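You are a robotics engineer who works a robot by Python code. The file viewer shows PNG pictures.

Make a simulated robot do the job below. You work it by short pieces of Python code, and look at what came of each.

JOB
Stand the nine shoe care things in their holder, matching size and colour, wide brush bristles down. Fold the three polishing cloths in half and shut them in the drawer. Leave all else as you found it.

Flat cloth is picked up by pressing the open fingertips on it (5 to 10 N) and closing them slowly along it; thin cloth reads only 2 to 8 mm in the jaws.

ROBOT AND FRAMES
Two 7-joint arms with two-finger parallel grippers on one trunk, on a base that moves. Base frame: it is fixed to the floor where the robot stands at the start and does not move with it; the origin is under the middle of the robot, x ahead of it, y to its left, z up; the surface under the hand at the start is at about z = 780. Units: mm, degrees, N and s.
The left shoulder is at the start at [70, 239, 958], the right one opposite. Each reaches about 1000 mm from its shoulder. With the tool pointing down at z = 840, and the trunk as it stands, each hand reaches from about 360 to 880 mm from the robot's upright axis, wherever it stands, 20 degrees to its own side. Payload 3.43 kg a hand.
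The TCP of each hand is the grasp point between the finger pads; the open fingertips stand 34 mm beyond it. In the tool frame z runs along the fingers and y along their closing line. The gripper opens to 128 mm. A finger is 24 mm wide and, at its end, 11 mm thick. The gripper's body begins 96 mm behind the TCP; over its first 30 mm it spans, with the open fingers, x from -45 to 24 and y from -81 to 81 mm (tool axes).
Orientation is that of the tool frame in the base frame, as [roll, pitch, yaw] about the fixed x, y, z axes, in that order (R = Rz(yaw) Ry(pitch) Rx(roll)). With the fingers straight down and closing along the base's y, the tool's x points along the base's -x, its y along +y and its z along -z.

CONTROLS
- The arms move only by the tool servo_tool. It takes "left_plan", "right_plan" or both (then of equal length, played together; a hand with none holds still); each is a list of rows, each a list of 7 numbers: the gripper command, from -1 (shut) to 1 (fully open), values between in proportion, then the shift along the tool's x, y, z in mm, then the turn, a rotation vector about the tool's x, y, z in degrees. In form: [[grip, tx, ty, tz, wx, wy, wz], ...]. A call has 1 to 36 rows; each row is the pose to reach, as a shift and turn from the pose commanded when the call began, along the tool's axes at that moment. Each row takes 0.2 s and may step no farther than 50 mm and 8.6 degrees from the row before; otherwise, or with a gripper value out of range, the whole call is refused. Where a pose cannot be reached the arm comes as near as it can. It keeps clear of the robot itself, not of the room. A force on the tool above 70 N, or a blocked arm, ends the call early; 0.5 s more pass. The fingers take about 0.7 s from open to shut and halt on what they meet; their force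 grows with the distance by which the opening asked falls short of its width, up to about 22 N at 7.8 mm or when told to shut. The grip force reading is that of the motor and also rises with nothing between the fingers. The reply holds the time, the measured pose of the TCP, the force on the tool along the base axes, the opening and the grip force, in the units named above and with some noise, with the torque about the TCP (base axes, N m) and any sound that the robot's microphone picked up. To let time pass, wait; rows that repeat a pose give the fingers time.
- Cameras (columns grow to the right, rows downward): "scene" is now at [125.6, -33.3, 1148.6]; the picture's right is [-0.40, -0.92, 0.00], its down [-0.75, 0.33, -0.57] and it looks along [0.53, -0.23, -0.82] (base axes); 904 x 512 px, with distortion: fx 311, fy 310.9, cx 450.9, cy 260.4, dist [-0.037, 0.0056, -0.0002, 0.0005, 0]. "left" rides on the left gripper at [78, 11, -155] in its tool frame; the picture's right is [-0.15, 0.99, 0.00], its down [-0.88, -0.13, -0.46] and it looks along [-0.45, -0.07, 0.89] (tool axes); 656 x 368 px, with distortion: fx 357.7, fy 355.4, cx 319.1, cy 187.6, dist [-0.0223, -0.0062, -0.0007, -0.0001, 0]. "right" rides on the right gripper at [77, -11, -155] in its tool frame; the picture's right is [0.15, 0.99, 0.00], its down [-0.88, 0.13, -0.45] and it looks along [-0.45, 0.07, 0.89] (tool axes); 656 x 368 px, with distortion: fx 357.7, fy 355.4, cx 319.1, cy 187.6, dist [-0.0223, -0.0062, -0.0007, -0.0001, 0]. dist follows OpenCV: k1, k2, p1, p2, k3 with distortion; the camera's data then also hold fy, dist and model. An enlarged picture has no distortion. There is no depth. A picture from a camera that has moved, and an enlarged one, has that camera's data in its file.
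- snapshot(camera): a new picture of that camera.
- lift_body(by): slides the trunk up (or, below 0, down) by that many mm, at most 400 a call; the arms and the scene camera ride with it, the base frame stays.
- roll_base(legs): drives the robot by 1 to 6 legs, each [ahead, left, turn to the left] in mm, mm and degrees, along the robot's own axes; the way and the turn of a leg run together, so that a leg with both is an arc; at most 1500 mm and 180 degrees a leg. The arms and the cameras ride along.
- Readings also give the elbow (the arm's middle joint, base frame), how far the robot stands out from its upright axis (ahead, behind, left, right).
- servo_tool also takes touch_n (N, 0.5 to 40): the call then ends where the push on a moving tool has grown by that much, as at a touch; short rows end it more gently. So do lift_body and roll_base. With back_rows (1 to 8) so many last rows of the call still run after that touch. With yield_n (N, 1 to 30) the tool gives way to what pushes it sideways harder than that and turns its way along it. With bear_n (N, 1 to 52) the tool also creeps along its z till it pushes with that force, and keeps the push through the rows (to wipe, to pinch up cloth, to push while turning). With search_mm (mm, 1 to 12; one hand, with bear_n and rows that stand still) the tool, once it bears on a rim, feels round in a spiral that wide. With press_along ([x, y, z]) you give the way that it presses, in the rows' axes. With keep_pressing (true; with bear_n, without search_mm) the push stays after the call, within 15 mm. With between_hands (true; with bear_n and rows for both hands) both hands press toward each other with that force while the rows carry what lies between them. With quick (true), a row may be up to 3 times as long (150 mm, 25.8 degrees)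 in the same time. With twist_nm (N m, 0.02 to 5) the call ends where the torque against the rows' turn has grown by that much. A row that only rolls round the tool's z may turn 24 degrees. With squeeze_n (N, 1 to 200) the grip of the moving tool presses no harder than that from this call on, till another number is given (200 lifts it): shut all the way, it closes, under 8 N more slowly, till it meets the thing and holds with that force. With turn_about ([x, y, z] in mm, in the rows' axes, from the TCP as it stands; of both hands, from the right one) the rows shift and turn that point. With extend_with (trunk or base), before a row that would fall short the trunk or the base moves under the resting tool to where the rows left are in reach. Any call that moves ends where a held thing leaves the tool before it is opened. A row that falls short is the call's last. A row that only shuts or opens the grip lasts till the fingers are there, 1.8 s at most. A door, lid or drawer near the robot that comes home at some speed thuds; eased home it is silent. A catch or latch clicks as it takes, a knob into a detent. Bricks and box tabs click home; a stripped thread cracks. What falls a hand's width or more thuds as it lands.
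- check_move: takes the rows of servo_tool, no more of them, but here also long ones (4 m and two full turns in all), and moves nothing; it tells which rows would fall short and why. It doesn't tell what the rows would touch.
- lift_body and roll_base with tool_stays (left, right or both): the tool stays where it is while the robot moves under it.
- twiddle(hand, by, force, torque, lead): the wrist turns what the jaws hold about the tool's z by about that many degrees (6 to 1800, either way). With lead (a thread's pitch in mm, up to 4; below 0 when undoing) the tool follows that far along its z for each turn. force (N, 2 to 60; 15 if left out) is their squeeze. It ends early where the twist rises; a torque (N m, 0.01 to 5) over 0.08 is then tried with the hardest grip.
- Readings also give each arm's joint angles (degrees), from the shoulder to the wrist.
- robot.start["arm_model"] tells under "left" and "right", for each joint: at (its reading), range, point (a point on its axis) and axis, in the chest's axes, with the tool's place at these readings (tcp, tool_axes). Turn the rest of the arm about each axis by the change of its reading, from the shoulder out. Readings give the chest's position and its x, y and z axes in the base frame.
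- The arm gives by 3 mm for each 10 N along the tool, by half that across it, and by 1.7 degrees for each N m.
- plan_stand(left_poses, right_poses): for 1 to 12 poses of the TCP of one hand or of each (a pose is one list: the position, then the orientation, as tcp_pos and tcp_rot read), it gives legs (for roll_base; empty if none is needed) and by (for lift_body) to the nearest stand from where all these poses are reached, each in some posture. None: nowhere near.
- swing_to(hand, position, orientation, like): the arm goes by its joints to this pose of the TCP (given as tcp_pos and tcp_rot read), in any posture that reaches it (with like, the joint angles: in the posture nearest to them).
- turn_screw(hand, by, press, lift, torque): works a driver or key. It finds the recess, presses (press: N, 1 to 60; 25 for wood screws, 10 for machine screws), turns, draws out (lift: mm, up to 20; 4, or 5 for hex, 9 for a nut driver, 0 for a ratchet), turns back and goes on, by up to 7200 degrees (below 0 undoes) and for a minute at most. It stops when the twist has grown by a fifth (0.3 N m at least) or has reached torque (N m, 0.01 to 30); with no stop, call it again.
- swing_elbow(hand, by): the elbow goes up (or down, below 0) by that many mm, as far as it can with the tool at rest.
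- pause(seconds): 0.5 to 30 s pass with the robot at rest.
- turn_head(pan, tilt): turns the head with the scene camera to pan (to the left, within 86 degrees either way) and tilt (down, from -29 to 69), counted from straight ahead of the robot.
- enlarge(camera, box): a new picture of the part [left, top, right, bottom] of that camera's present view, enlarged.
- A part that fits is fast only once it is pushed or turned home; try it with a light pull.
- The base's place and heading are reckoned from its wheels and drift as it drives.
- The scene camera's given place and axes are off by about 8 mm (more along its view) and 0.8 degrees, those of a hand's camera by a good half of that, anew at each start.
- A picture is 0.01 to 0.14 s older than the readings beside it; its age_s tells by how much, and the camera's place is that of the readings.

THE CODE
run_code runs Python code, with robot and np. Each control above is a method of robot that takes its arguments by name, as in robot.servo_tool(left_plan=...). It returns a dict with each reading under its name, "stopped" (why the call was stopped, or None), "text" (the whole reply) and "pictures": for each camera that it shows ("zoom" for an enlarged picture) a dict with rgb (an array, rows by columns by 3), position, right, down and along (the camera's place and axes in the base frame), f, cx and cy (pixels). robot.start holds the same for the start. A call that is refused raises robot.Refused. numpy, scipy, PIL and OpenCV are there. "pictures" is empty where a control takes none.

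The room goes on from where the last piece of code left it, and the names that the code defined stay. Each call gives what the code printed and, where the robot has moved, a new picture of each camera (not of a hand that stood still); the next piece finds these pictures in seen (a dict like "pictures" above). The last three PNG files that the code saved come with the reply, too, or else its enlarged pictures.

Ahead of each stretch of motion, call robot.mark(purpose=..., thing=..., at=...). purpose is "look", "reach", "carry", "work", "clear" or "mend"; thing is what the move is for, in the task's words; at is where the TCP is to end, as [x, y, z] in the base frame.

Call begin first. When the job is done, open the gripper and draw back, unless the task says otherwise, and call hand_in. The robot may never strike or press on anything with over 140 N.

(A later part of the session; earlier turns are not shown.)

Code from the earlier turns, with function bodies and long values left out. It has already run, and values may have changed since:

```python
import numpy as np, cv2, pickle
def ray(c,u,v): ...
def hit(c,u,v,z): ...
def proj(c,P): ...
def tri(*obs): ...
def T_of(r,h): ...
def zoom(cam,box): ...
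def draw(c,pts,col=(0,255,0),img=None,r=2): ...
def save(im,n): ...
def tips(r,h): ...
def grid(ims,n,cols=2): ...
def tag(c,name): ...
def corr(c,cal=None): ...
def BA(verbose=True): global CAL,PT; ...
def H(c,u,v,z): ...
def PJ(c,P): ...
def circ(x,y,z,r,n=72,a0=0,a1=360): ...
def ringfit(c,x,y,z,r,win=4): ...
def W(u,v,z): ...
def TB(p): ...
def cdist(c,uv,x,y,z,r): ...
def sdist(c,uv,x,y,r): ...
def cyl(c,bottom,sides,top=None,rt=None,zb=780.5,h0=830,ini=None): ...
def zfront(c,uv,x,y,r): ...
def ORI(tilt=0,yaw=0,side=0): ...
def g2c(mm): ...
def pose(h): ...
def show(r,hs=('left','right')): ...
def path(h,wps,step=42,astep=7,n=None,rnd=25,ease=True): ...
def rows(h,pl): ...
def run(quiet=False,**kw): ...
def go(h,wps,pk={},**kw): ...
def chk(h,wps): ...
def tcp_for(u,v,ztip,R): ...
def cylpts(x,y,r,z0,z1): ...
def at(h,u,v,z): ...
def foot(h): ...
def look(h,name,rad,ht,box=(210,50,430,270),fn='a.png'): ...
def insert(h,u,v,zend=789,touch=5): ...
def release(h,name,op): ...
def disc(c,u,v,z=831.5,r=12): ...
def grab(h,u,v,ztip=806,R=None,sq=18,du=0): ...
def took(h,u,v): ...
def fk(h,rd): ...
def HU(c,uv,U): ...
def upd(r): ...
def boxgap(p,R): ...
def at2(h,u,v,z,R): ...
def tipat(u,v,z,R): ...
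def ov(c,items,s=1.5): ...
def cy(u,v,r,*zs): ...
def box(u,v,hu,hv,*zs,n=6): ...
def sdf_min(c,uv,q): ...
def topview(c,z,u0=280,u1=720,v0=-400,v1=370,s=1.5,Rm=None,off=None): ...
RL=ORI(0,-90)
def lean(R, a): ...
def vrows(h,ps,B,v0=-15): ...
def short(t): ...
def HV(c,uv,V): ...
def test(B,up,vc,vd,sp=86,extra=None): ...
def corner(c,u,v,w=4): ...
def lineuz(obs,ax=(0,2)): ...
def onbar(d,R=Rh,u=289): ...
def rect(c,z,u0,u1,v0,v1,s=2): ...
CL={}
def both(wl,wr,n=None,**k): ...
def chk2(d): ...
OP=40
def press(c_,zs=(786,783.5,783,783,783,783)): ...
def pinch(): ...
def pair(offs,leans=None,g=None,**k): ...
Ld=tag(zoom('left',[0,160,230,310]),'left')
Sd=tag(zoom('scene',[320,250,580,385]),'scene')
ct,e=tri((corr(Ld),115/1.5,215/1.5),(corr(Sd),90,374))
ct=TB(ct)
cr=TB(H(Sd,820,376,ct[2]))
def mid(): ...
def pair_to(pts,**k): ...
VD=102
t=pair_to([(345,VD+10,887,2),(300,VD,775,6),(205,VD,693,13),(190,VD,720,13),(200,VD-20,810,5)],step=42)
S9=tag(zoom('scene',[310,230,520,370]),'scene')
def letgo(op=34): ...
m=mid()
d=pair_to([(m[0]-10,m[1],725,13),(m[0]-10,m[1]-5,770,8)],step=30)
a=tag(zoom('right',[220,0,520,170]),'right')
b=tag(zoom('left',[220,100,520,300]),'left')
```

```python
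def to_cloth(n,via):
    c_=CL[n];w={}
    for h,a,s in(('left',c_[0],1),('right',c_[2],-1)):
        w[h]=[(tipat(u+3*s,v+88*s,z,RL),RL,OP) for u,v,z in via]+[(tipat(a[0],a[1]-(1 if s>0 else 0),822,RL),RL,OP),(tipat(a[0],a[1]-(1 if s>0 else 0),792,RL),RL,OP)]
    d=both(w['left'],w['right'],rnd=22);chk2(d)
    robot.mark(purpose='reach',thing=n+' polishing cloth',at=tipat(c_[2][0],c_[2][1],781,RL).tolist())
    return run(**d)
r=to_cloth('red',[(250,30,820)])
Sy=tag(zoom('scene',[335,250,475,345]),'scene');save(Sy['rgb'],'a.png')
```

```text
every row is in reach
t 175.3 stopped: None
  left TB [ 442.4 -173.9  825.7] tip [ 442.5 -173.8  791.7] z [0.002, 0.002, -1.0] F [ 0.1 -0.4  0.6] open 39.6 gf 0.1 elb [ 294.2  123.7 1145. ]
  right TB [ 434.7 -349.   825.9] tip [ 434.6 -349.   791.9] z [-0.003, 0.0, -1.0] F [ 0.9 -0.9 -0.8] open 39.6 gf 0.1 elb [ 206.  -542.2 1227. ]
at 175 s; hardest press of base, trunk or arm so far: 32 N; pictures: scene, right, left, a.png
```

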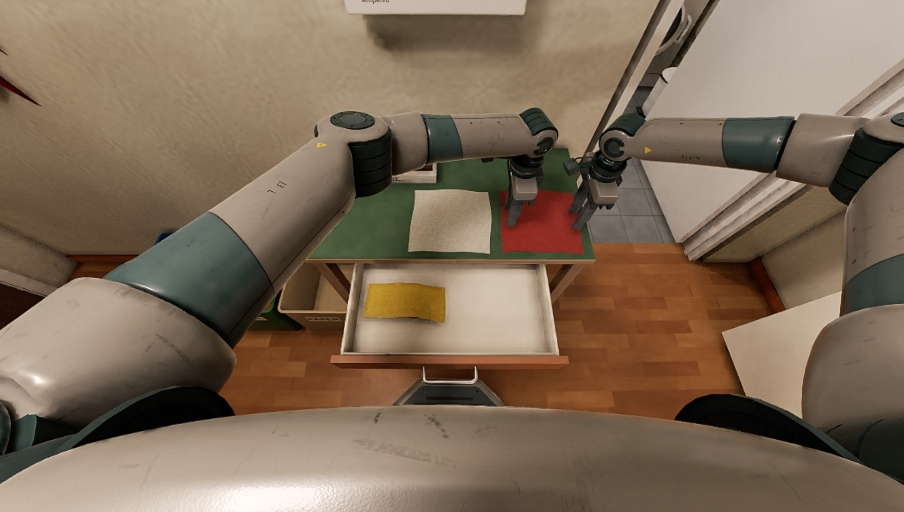

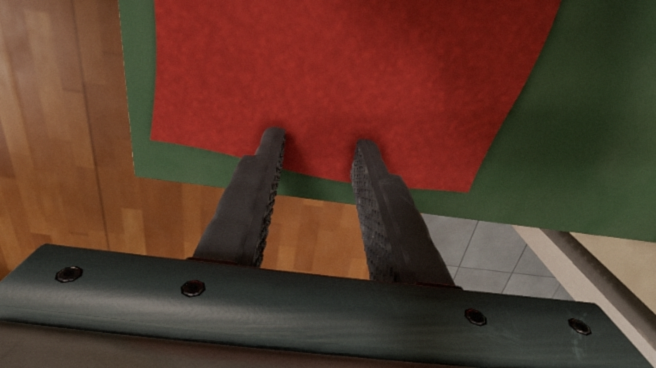

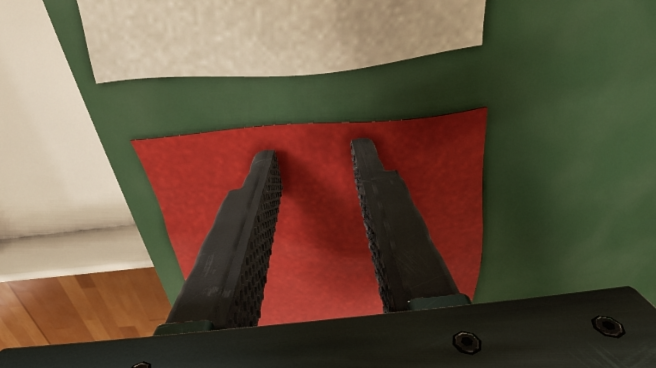

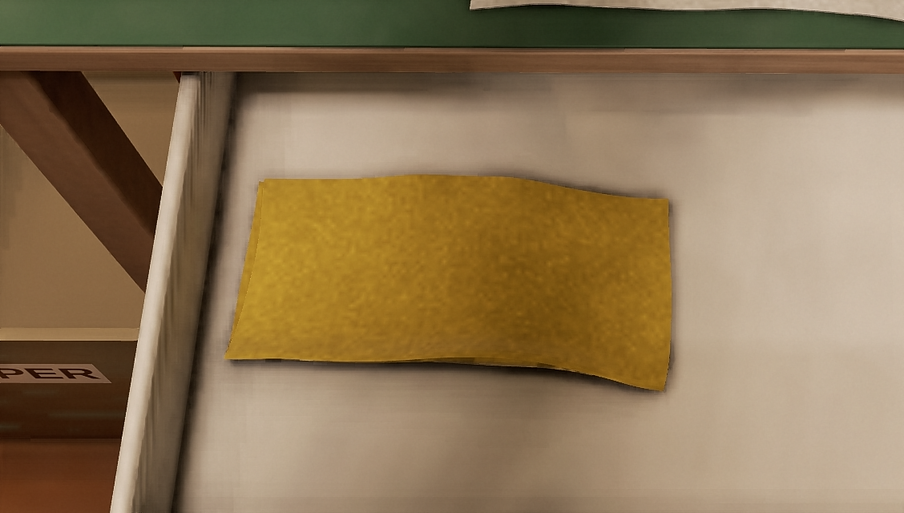

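```python
print('yellow',[TB(H(Sy,*uv,688))[:2] for uv in [(259,181),(669,200),(665,391),(225,358),(450,175),(450,362)]])
c_=CL['red']
robot.mark(purpose='work',thing='red polishing cloth: pinch the middle line',at=tipat(c_[2][0],c_[2][1],781,RL).tolist())
r=press(c_)
assert min(r['left_wrist_force'][2],r['right_wrist_force'][2])>4
def pinch():
    gs=[32,24,16,8,0]
    return run(**{h:[(*pose(h),g) for g in gs] for h in('left','right')},bear_n=7,squeeze_n=200)
r=pinch()
```

```text
yellow [array([293.7, 204.7]), array([283.5,  -3.3]), array([184.9,  -2.1]), array([201.1, 209.7]), array([297.2, 108.1]), array([199.1, 101.4])]
t 176.6 stopped: None
  left TB [ 441.2 -173.9  815.4] tip [ 441.3 -173.7  781.4] z [0.002, 0.005, -1.0] F [-0.2  1.3  8.1] open 39.6 gf 0.0 elb [ 289.7  118.7 1138. ]
  right TB [ 435.7 -348.6  817.7] tip [ 435.7 -348.7  783.7] z [-0.0, -0.002, -1.0] F [-1.  -2.1  9.1] open 39.2 gf 0.0 elb [ 207.7 -538.3 1221. ]
t 183.6 stopped: None
  left TB [ 441.2 -173.9  815.4] tip [ 441.3 -173.9  781.4] z [0.002, 0.002, -1.0] F [-1.3  0.5  7. ] open 2.6 gf 15.7 elb [ 290.3  120.  1138. ]
  right TB [ 435.8 -348.8  817.8] tip [ 436.1 -348.7  783.8] z [0.007, 0.002, -1.0] F [-0.1  0.5  7. ] open 8.1 gf 2.7 elb [ 206.2 -540.  1221. ]
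at 184 s; hardest press of base, trunk or arm so far: 32 N; pictures: scene, right, left
```

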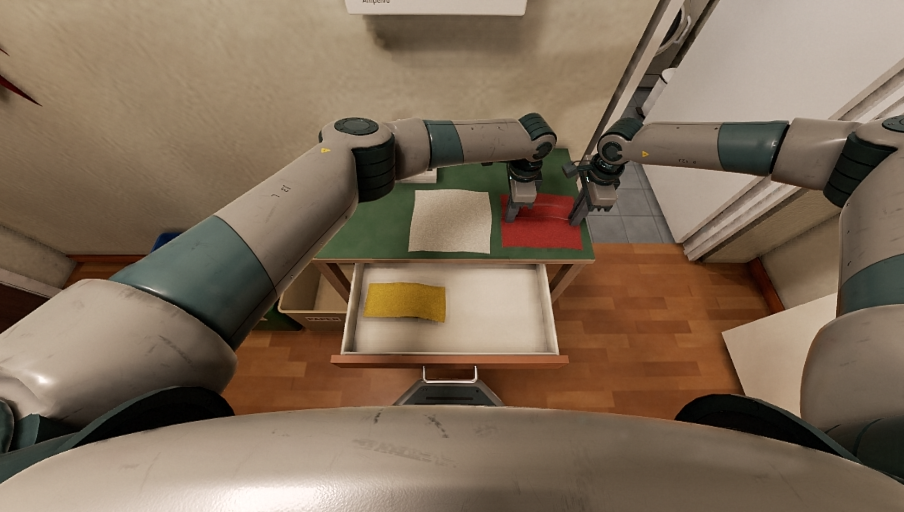

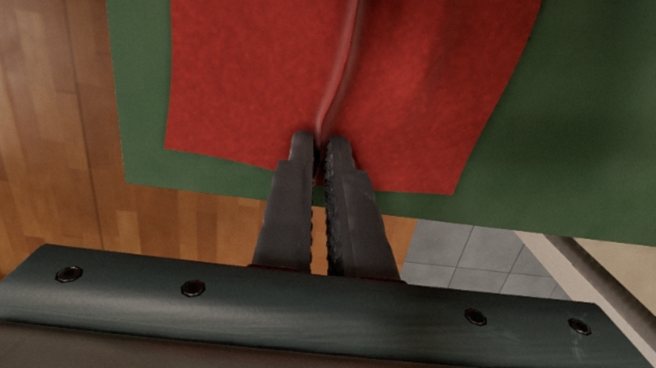

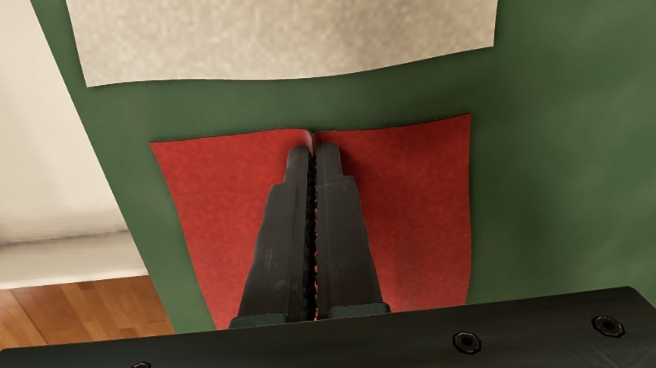

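```python
r=run(**{h:[(*pose(h),0)] for h in('left','right')},bear_n=7)
```

```text
t 184.0 stopped: None
  left TB [ 441.2 -173.9  815.4] tip [ 441.3 -173.9  781.4] z [0.002, 0.002, -1.0] F [-0.9  0.5  7.3] open 2.6 gf 15.7 elb [ 290.3  120.  1138. ]
  right TB [ 435.8 -348.8  817.8] tip [ 436.1 -348.7  783.8] z [0.007, 0.002, -1.0] F [-0.2 -0.1  6.8] open 8.1 gf 2.6 elb [ 206.2 -540.  1221. ]
at 184 s; hardest press of base, trunk or arm so far: 32 N; pictures: scene
```

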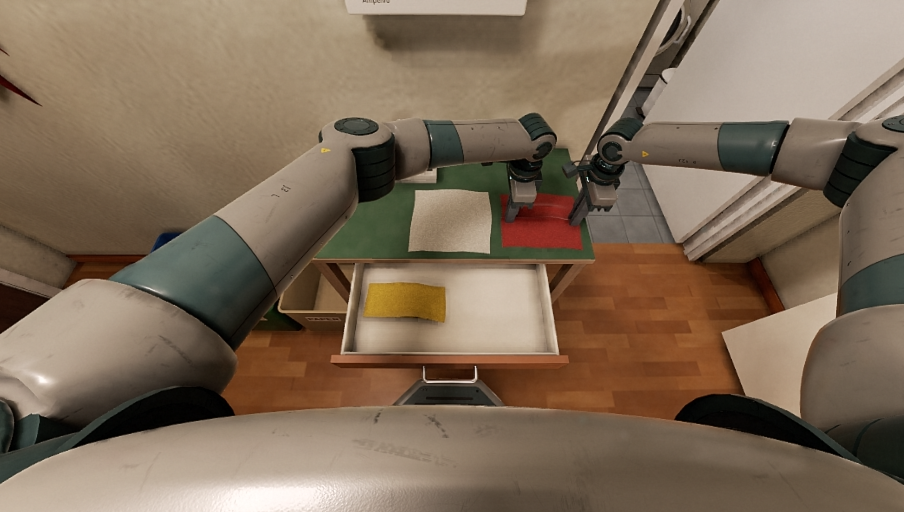

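```python
print(r['text'])
a=tag(zoom('right',[265,100,385,200]),'right');save(np.clip(a['rgb']*1.7,0,255).astype(np.uint8),'a.png')
a=tag(zoom('scene',[480,160,630,260]),'scene');save(a['rgb'],'b.png')
```

```text
time_s: 184.0
left_tcp_pos: [349.6, -320.5, 815.4]
left_tcp_rot: [179.9, -0.1, 69.2]
left_wrist_force: [-0.7, 0.8, 7.3]
left_wrist_torque: [0.16, 0.01, 0.03]
left_opening: 2.6
left_finger_force: 15.7
left_joint angles: [70.8, -9.1, -96.4, 56.3, 75.4, -76.9, -20.9]
left_elbow: [314.0, 8.0, 1138.0]
right_tcp_pos: [281.9, -481.8, 817.8]
right_tcp_rot: [179.6, -0.1, 68.9]
right_wrist_force: [-0.2, 0.0, 6.8]
right_wrist_torque: [0.07, -0.06, 0.0]
right_opening: 8.1
right_finger_force: 2.6
right_joint angles: [82.0, 45.1, -113.1, 90.1, -97.0, 60.9, -42.6]
right_elbow: [-1.0, -578.0, 1221.0]
left joints allow a turn about the tool's z of: [150.0, -200.0]
right joints allow a turn about the tool's z of: [220.0, -120.0]
trunk travel left (down, up): [-760.0, 180.0]
robot x, y, heading: [-166.6, 52.1, -21.6]
stands out: [680.0, 300.0, 310.0, 610.0]
chest position: [-164.5, 47.2, 1278.3]
chest axes: [[0.9283, -0.3719, -0.0033], [0.3719, 0.9283, 0.0013], [0.0025, -0.0024, 1.0]]
head pan, tilt: [0.0, 62.0]
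hardest press of base, trunk or arm so far: 32 N
stops so far: 1
at 184 s; hardest press of base, trunk or arm so far: 32 N; pictures: a.png, b.png
```

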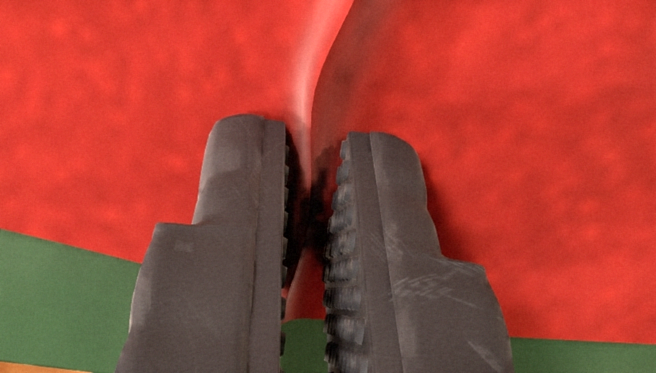

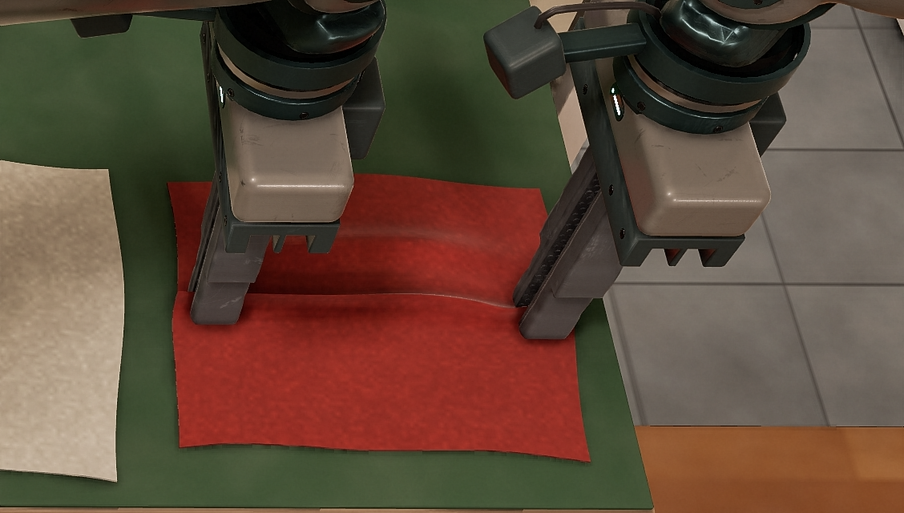

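```python
p,R=pose('right');r=run(right=[(p,R,3),(p,R,0)],bear_n=6);show(r,['left'])
```

```text
t 185.0 stopped: None
  right TB [ 436.  -348.6  817.8] tip [ 436.  -348.8  783.8] z [-0.0, -0.005, -1.0] F [-1.1 -0.7  5.8] open 2.6 gf 22.1 elb [ 208.6 -538.  1221. ]
t 185.0 stopped: None
  left TB [ 441.2 -173.9  815.4] tip [ 441.3 -173.9  781.4] z [0.002, 0.002, -1.0] F [-0.9  0.7  7.6] open 2.6 gf 15.5 elb [ 290.3  120.  1138. ]
at 185 s; hardest press of base, trunk or arm so far: 32 N; pictures: scene, right
```

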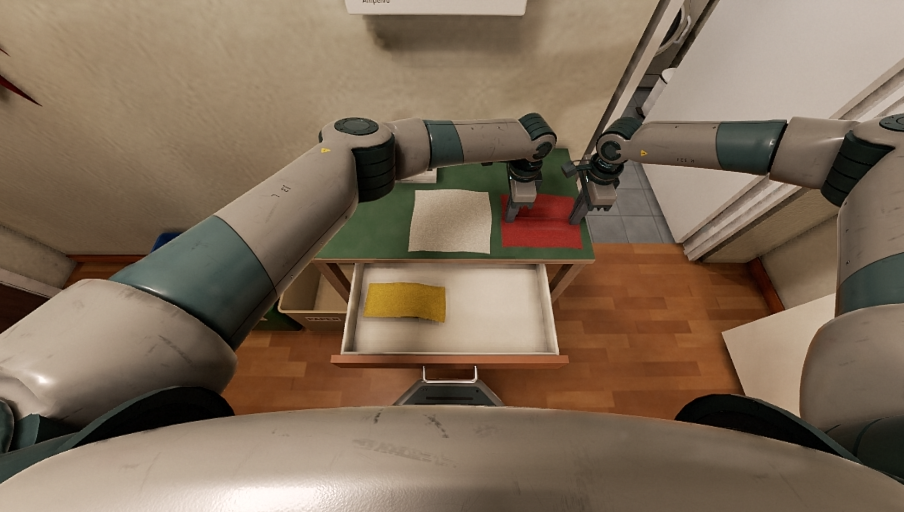

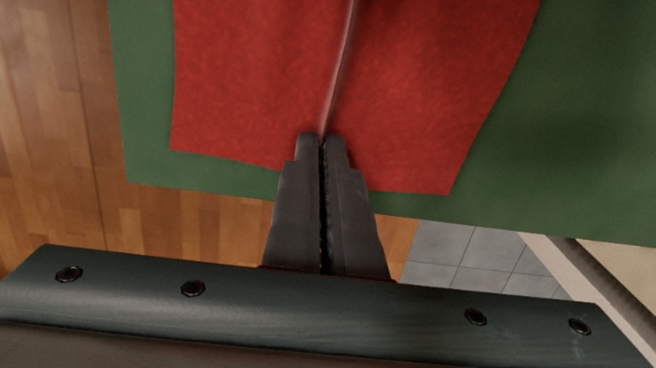

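```python
d=pair([(0,0,108)],step=22);chk2(d)
robot.mark(purpose='work',thing='red polishing cloth: fold in half',at=d['right'][-1][0].tolist())
r=run(**d)
a=tag(zoom('scene',[480,140,660,260]),'scene');save(a['rgb'],'a.png')
```

```text
every row is in reach
t 187.0 stopped: None
  left TB [ 441.2 -174.1  920.9] tip [ 441.2 -174.1  886.9] z [0.0, -0.002, -1.0] F [ 0.  -1.5  0. ] open 2.6 gf 16.0 elb [ 312.1  141.2 1196. ]
  right TB [ 435.5 -349.8  923.2] tip [ 435.5 -349.8  889.2] z [-0.0, 0.0, -1.0] F [ 0.3  1.4 -1.2] open 2.6 gf 22.2 elb [ 191.6 -560.6 1273. ]
at 187 s; hardest press of base, trunk or arm so far: 32 N; pictures: scene, right, left, a.png
```

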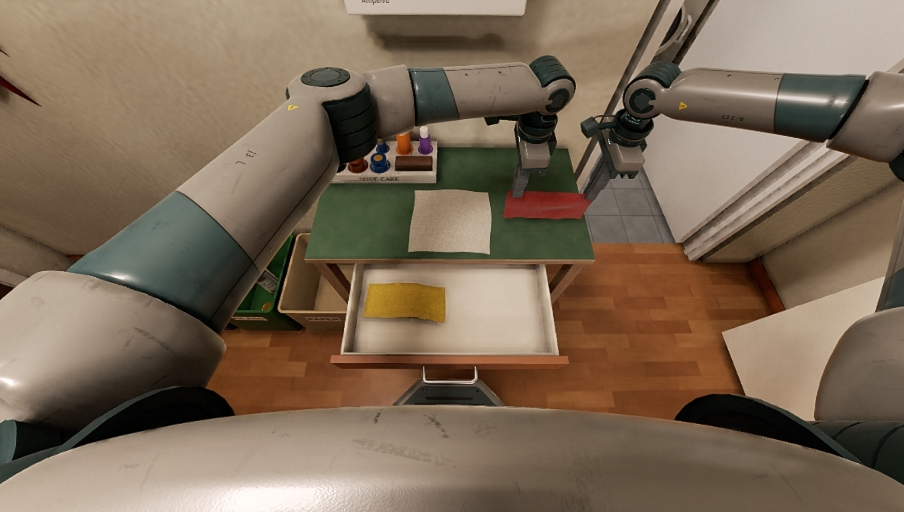

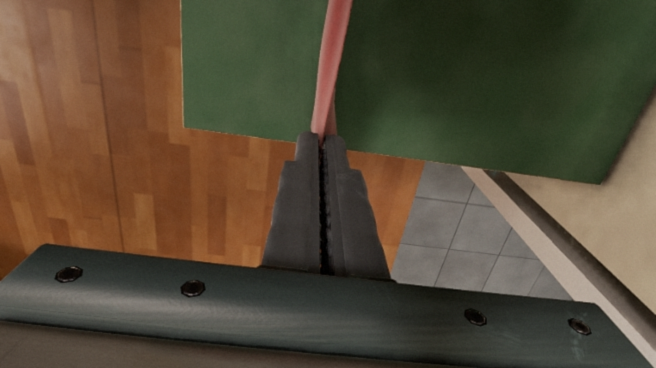

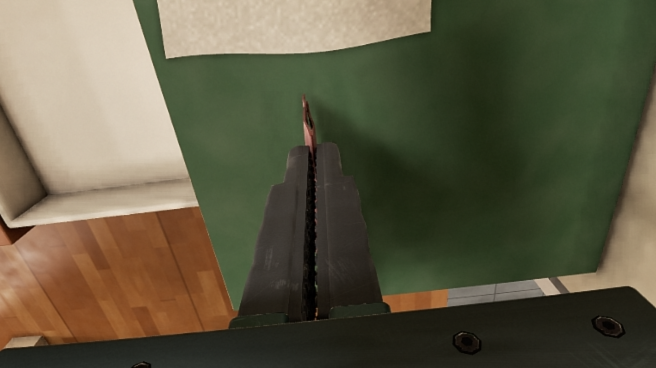

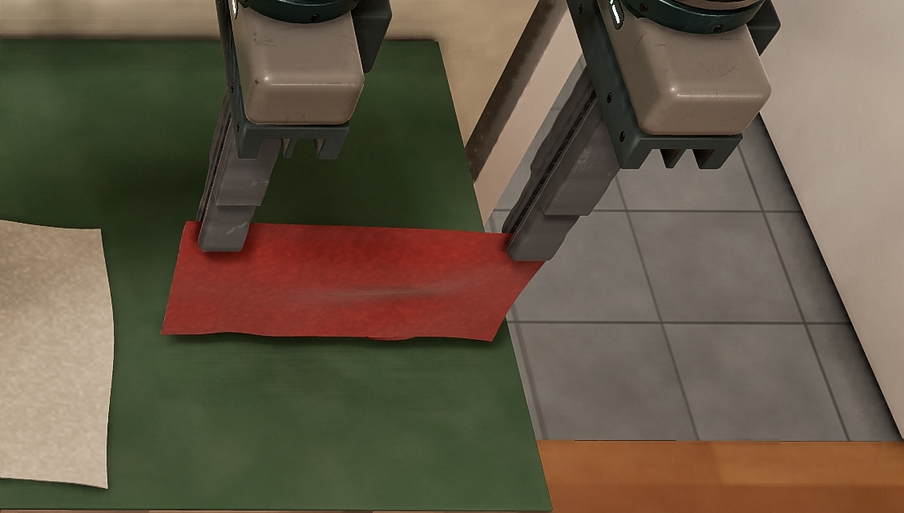

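```python
VD=-134
d=pair_to([(345,VD-10,887,2),(303,VD,872,4),(300,VD,775,6),(280,VD,755,8),(246,VD,724,11),(209,VD,693,13)],step=22,rnd=16)
d['right']=[(p+W(0,1.2,0),R,g) for p,R,g in d['right']];chk2(d)
robot.mark(purpose='carry',thing='red polishing cloth into the drawer',at=d['right'][-1][0].tolist())
r=run(**d)
```

```text
every row is in reach
t 192.7 stopped: None
  left TB [204.6 -44.1 725.3] tip [212.2 -44.2 692.2] z [0.225, -0.004, -0.974] F [-0.6 -2.1  0.7] open 2.6 gf 16.0 elb [ 252.6  268.4 1040. ]
  right TB [ 198.5 -220.6  726.7] tip [ 206.  -220.7  693.6] z [0.223, -0.003, -0.975] F [ 0.2  1.1 -0.7] open 2.6 gf 21.7 elb [ 178.8 -521.6 1105. ]
at 193 s; hardest press of base, trunk or arm so far: 32 N; pictures: scene, right, left
```

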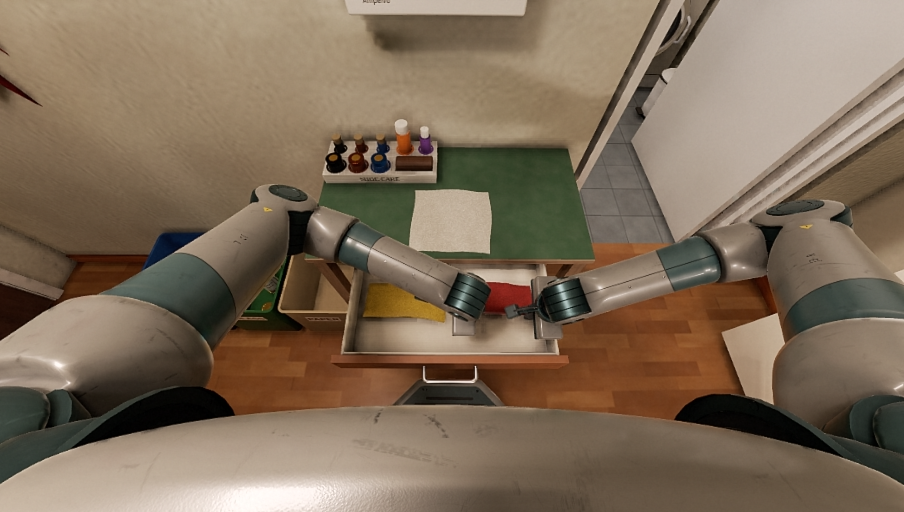

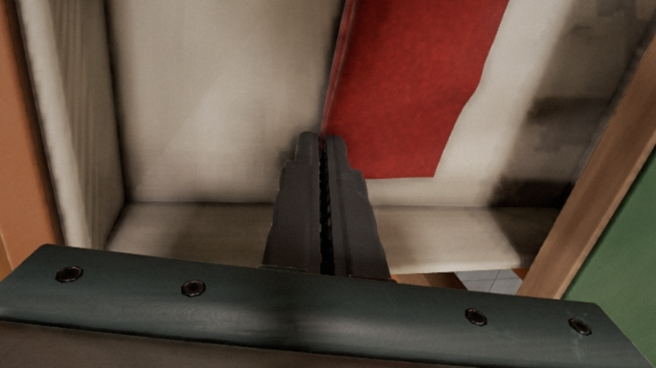

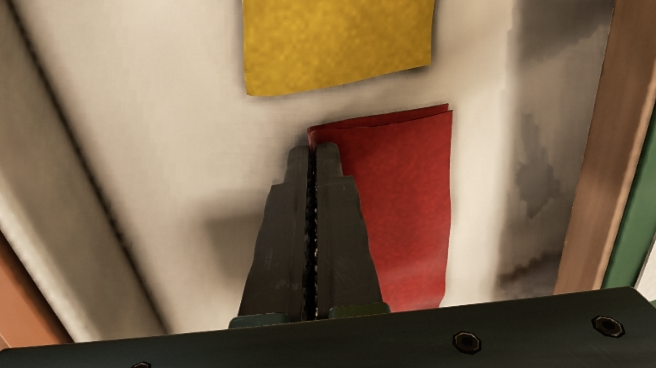

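```python
robot.mark(purpose='clear',thing='red polishing cloth',at=pose('right')[0].tolist())
r=letgo();print(r['left_opening'],r['right_opening'])
assert min(r['left_opening'],r['right_opening'])>20
m=mid();c_=CL['white'];w={}
for h,a,s in(('left',c_[0],1),('right',c_[2],-1)):
    p,R=pose(h);t=p+34*R[:,2];R13=lean(RL,13);R6_=lean(RL,6);vv=a[1]-(1 if s>0 else 0)
    w[h]=[(t+W(-10,0,32)-34*R13[:,2],R13,34),(t+W(-8,4,80)-34*R6_[:,2],R6_,OP),(tipat(265+3*s,-100+88*s,820,RL),RL,OP),(tipat(a[0],vv,822,RL),RL,OP),(tipat(a[0],vv,792,RL),RL,OP)]
d=both(w['left'],w['right'],rnd=20,step=36);chk2(d)
robot.mark(purpose='reach',thing='white polishing cloth',at=tipat(c_[2][0],c_[2][1],781,RL).tolist())
r=run(**d)
Sy=tag(zoom('scene',[335,240,575,375]),'scene');save(Sy['rgb'],'a.png')
```

```text
34.4 34.4
every row is in reach
t 197.8 stopped: None
  left TB [442.   67.2 826.4] tip [442.1  67.3 792.4] z [0.003, 0.002, -1.0] F [ 0.1 -0.1  0.5] open 39.6 gf 0.2 elb [ 288.2  357.  1155. ]
  right TB [ 435.9 -110.   826.3] tip [ 435.9 -109.9  792.3] z [0.0, 0.002, -1.0] F [-0.5 -0.5  0.4] open 39.6 gf 0.1 elb [ 290.9 -389.6 1196. ]
at 198 s; hardest press of base, trunk or arm so far: 32 N; pictures: scene, right, left, a.png
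```

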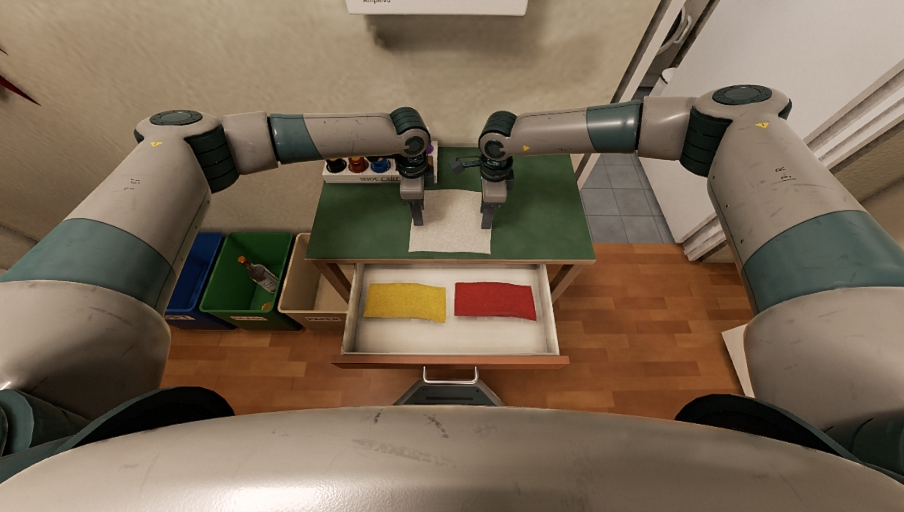

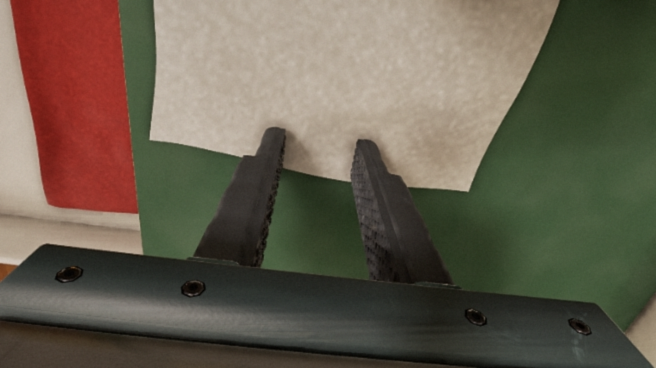

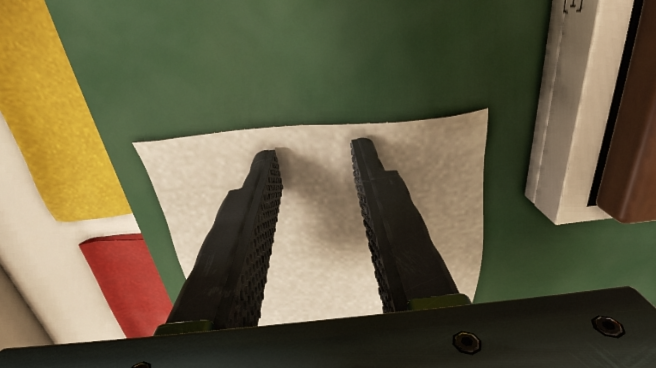

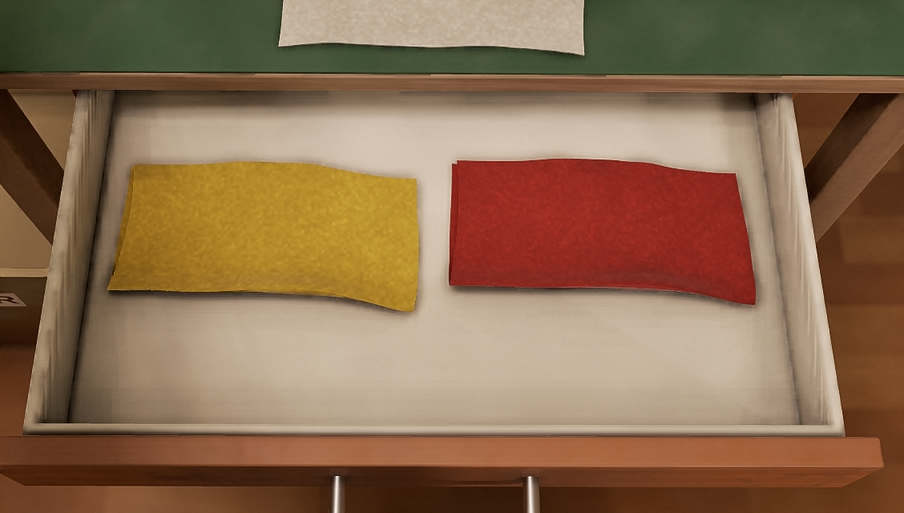

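```python
print('red',[TB(H(Sy,*uv,688))[:2] for uv in [(457,161),(736,174),(755,305),(449,286),(620,289)]])
robot.mark(purpose='work',thing='white polishing cloth: pinch the middle line',at=tipat(c_[2][0],c_[2][1],781,RL).tolist())
r=press(c_)
assert min(r['left_wrist_force'][2],r['right_wrist_force'][2])>4
r=run(**{h:[(*pose(h),g) for g in [36,32,28,24,20,16,12,8,4,0]] for h in('left','right')},bear_n=7)
assert max(r['left_opening'],r['right_opening'])<5 and min(r['left_finger_force'],r['right_finger_force'])>5
d=pair([(0,0,108)],step=22);chk2(d)
robot.mark(purpose='work',thing='white polishing cloth: fold in half',at=d['right'][-1][0].tolist())
r=run(**d)
a=tag(zoom('scene',[370,140,550,260]),'scene');save(a['rgb'],'a.png')
for VD in (-115,-60,-17):
    t=pair_to([(300,VD,880,0),(200,VD,815,-5),(108,VD,778,-7),(125,VD,757,-8),(160,VD,726,-11),(198,VD,699,-13),(208,VD,735,-13),(210,VD,800,-5)]);print(VD);chk2(t)
```

```text
red [array([298.1, -32.7]), array([ 288.1, -236.1]), array([ 190.2, -237.2]), array([203.6, -26.2]), array([ 201.5, -144.8])]
t 199.3 stopped: None
  left TB [442.2  66.3 815.5] tip [442.1  66.5 781.5] z [-0.004, 0.005, -1.0] F [-0.3  1.1  7.1] open 39.6 gf 0.2 elb [ 287.8  352.5 1148. ]
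  right TB [ 435.4 -108.6  817.6] tip [ 435.5 -108.7  783.6] z [0.002, -0.003, -1.0] F [-0.1 -1.7  8. ] open 39.6 gf 0.0 elb [ 291.4 -385.2 1189. ]
t 203.5 stopped: None
  left TB [442.3  65.5 815.5] tip [442.3  65.4 781.5] z [0.0, -0.002, -1.0] F [0.4 0.3 7.1] open 2.2 gf 21.9 elb [ 287.4  353.5 1147. ]
  right TB [ 435.9 -108.1  817.7] tip [ 436.  -108.   783.7] z [0.003, 0.002, -1.0] F [-0.4  0.3  7.1] open 2.6 gf 22.3 elb [ 290.4 -385.5 1189. ]
every row is in reach
t 205.4 stopped: None
  left TB [442.2  65.8 921.1] tip [442.2  65.8 887.1] z [0.0, -0.002, -1.0] F [-0.  -0.5 -0.3] open 2.2 gf 21.8 elb [ 295.8  370.6 1205. ]
  right TB [ 435.9 -108.2  923.1] tip [ 436.  -108.1  889.1] z [0.002, 0.002, -1.0] F [-0.3 -0.3 -0.8] open 2.2 gf 21.9 elb [ 292.6 -405.  1251. ]
-115
every row is in reach
-60
every row is in reach
-17
every row is in reach
at 206 s; hardest press of base, trunk or arm so far: 32 N; pictures: scene, right, left, a.png
```

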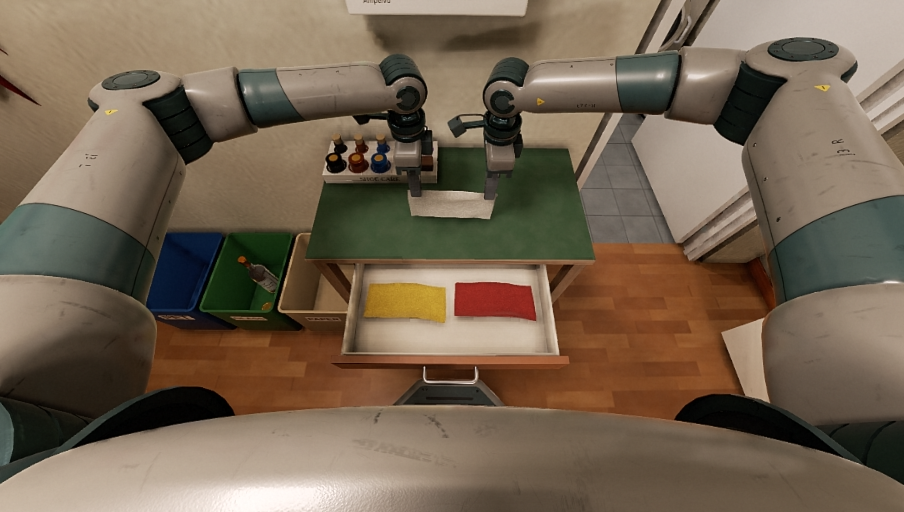

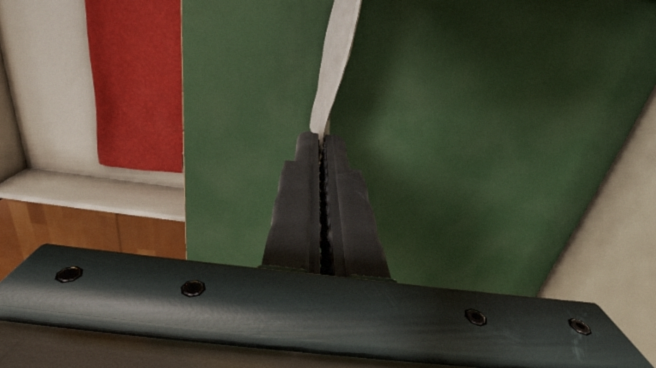

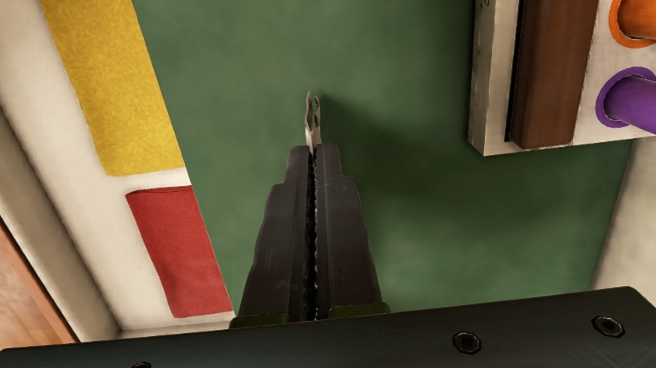

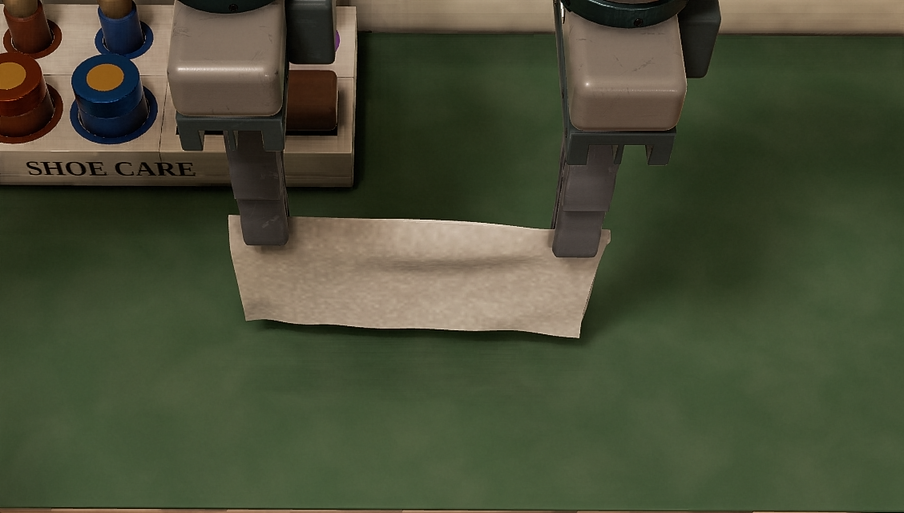

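```python
VD=-120
d=pair_to([(305,VD+40,882,0),(200,VD,808,-4),(135,VD,783,-6),(112,VD,779,-6)],step=26,rnd=25);chk2(d)
robot.mark(purpose='carry',thing='white polishing cloth into the drawer',at=tipat(195,VD-87,698,RL).tolist())
r=run(**d)
a=tag(zoom('left',[200,20,440,200]),'left');b=tag(zoom('right',[200,0,440,180]),'right');grid([a['rgb'],b['rgb']],'a.png')
```

```text
every row is in reach
t 211.0 stopped: None
  left TB [119.  -34.1 812.1] tip [115.3 -34.  778.3] z [-0.11, 0.003, -0.994] F [ 0.8 -0.5  0.3] open 2.2 gf 22.0 elb [ 268.   278.5 1067. ]
  right TB [ 112.6 -206.6  813. ] tip [ 109.  -206.6  779.2] z [-0.106, -0.002, -0.994] F [0.4 0.3 0. ] open 2.2 gf 22.1 elb [ 199.4 -522.2 1147. ]
at 211 s; hardest press of base, trunk or arm so far: 32 N; pictures: scene, right, left, a.png
```

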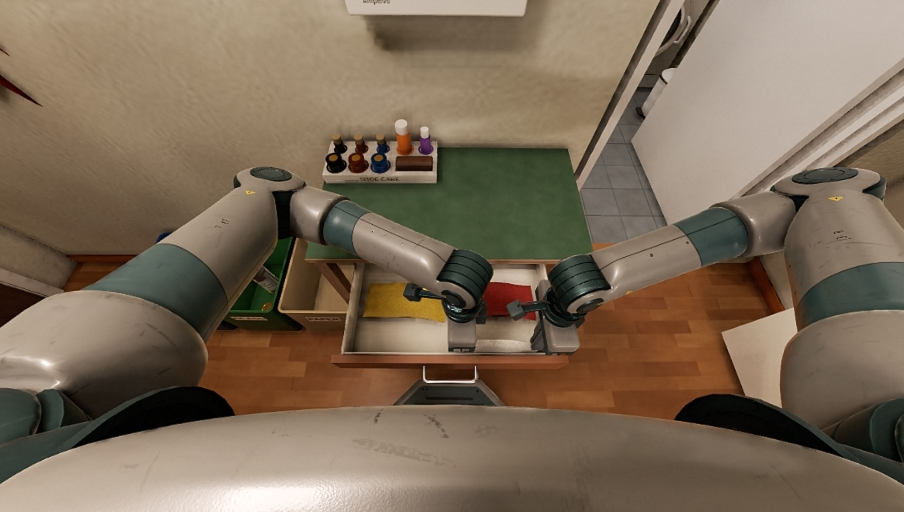

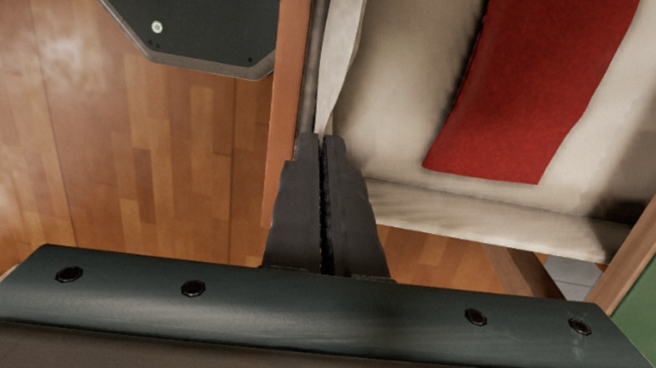

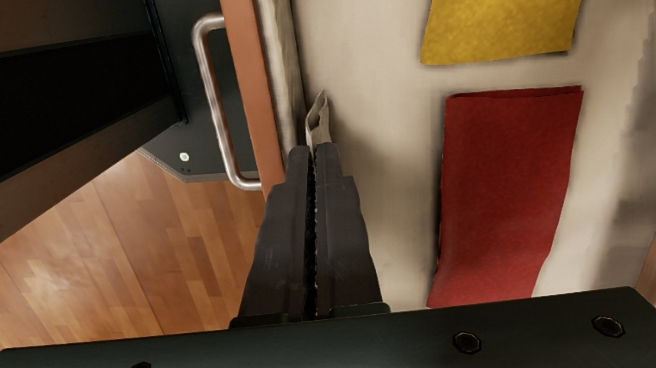

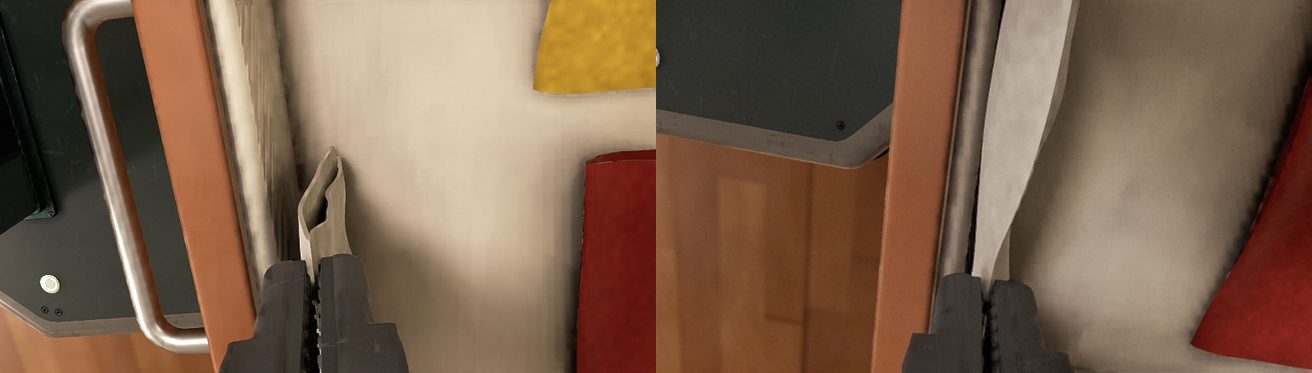

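```python
d=pair_to([(118,VD,770,-7),(132,VD,755,-8),(165,VD,724,-11),(198,VD,697,-13)],step=20,rnd=10);chk2(d)
r=run(**d)
a=tag(zoom('left',[130,60,430,260]),'left');b=tag(zoom('right',[150,30,450,230]),'right');grid([a['rgb'],b['rgb']],'a.png')
```

```text
every row is in reach
t 213.2 stopped: None
  left TB [208.4 -34.1 730.2] tip [200.9 -34.3 697. ] z [-0.218, -0.005, -0.976] F [ 0.8 -0.5  0.2] open 2.2 gf 21.6 elb [ 260.7  291.8 1059. ]
  right TB [ 202.6 -206.3  731.4] tip [ 195.2 -206.3  698.2] z [-0.218, -0.0, -0.976] F [-0.5 -1.3  1.9] open 2.2 gf 22.0 elb [ 216.9 -495.2 1135. ]
at 213 s; hardest press of base, trunk or arm so far: 32 N; pictures: scene, right, left, a.png
```

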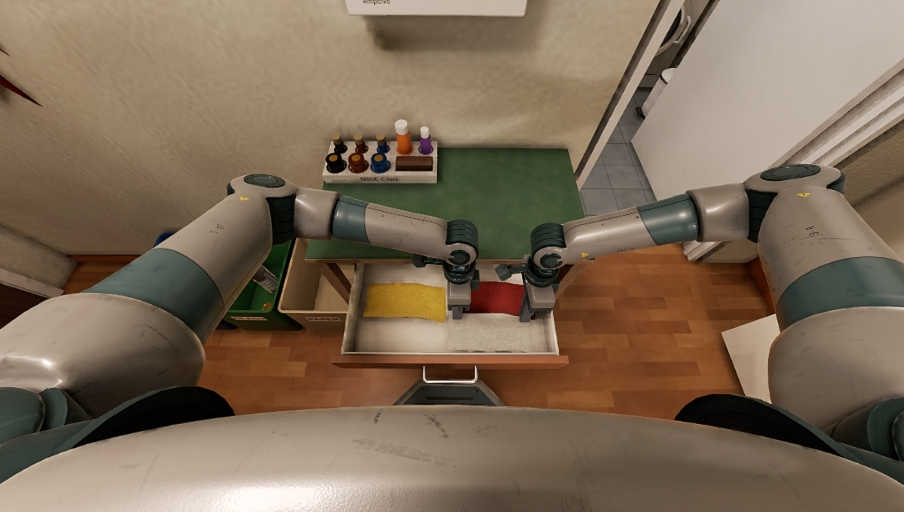

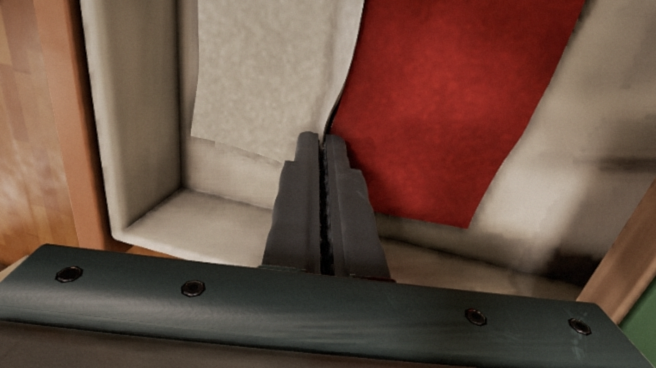

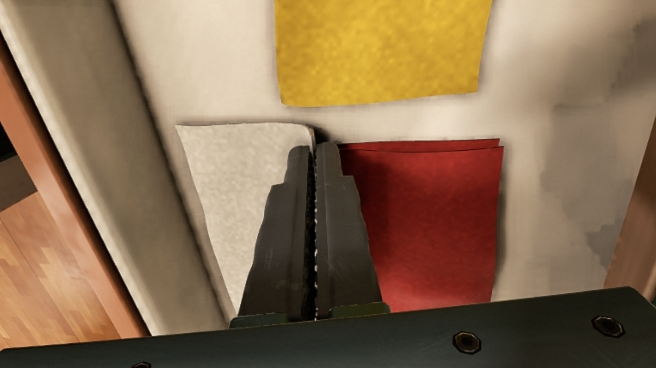

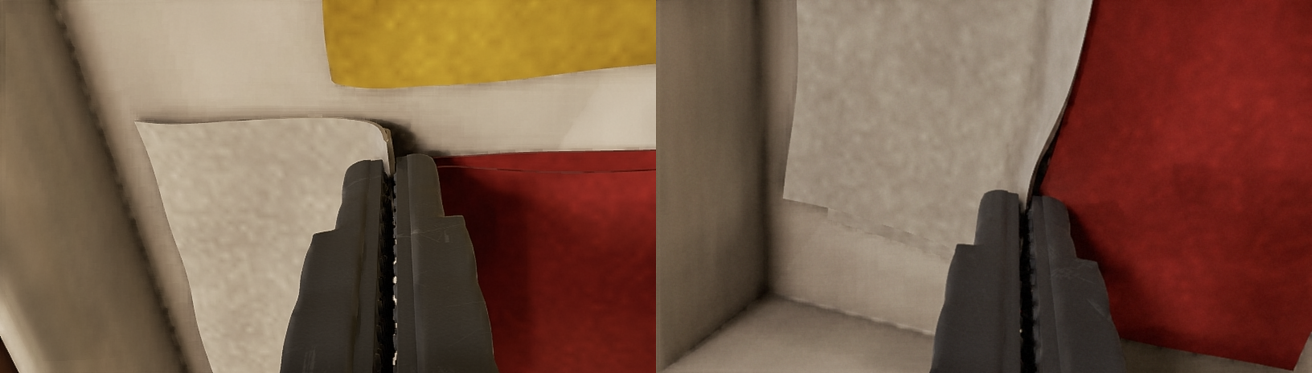

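```python
robot.mark(purpose='clear',thing='white polishing cloth',at=(pose('right')[0]+[0,0,80]).tolist())
r=run(quiet=True,**{h:[(pose(h)[0]+W(1,0,4.5),pose(h)[1],0),(pose(h)[0]+W(1,0,4.5),pose(h)[1],28)] for h in('left','right')});print(r['left_opening'],r['right_opening'])
assert min(r['left_opening'],r['right_opening'])>20
m=mid();d=pair_to([(m[0]+10,m[1],732,-13),(m[0]+5,m[1]+10,780,-7)],step=30);chk2(d)
r=run(**d)
Sy=tag(zoom('scene',[400,250,580,375]),'scene');save(Sy['rgb'],'a.png')
```

```text
28.5 28.5
every row is in reach
t 215.6 stopped: None
  left TB [211.6 -23.4 813.4] tip [207.2 -23.4 779.7] z [-0.127, 0.0, -0.992] F [ 0.5 -0.2  0.1] open 28.5 gf 0.1 elb [ 281.2  308.3 1103. ]
  right TB [ 206.2 -195.5  815.1] tip [ 202.1 -195.6  781.3] z [-0.12, -0.003, -0.993] F [-0.7 -0.2 -0.6] open 28.5 gf 0.1 elb [ 224.3 -506.2 1180. ]
at 216 s; hardest press of base, trunk or arm so far: 32 N; pictures: scene, right, left, a.png
```

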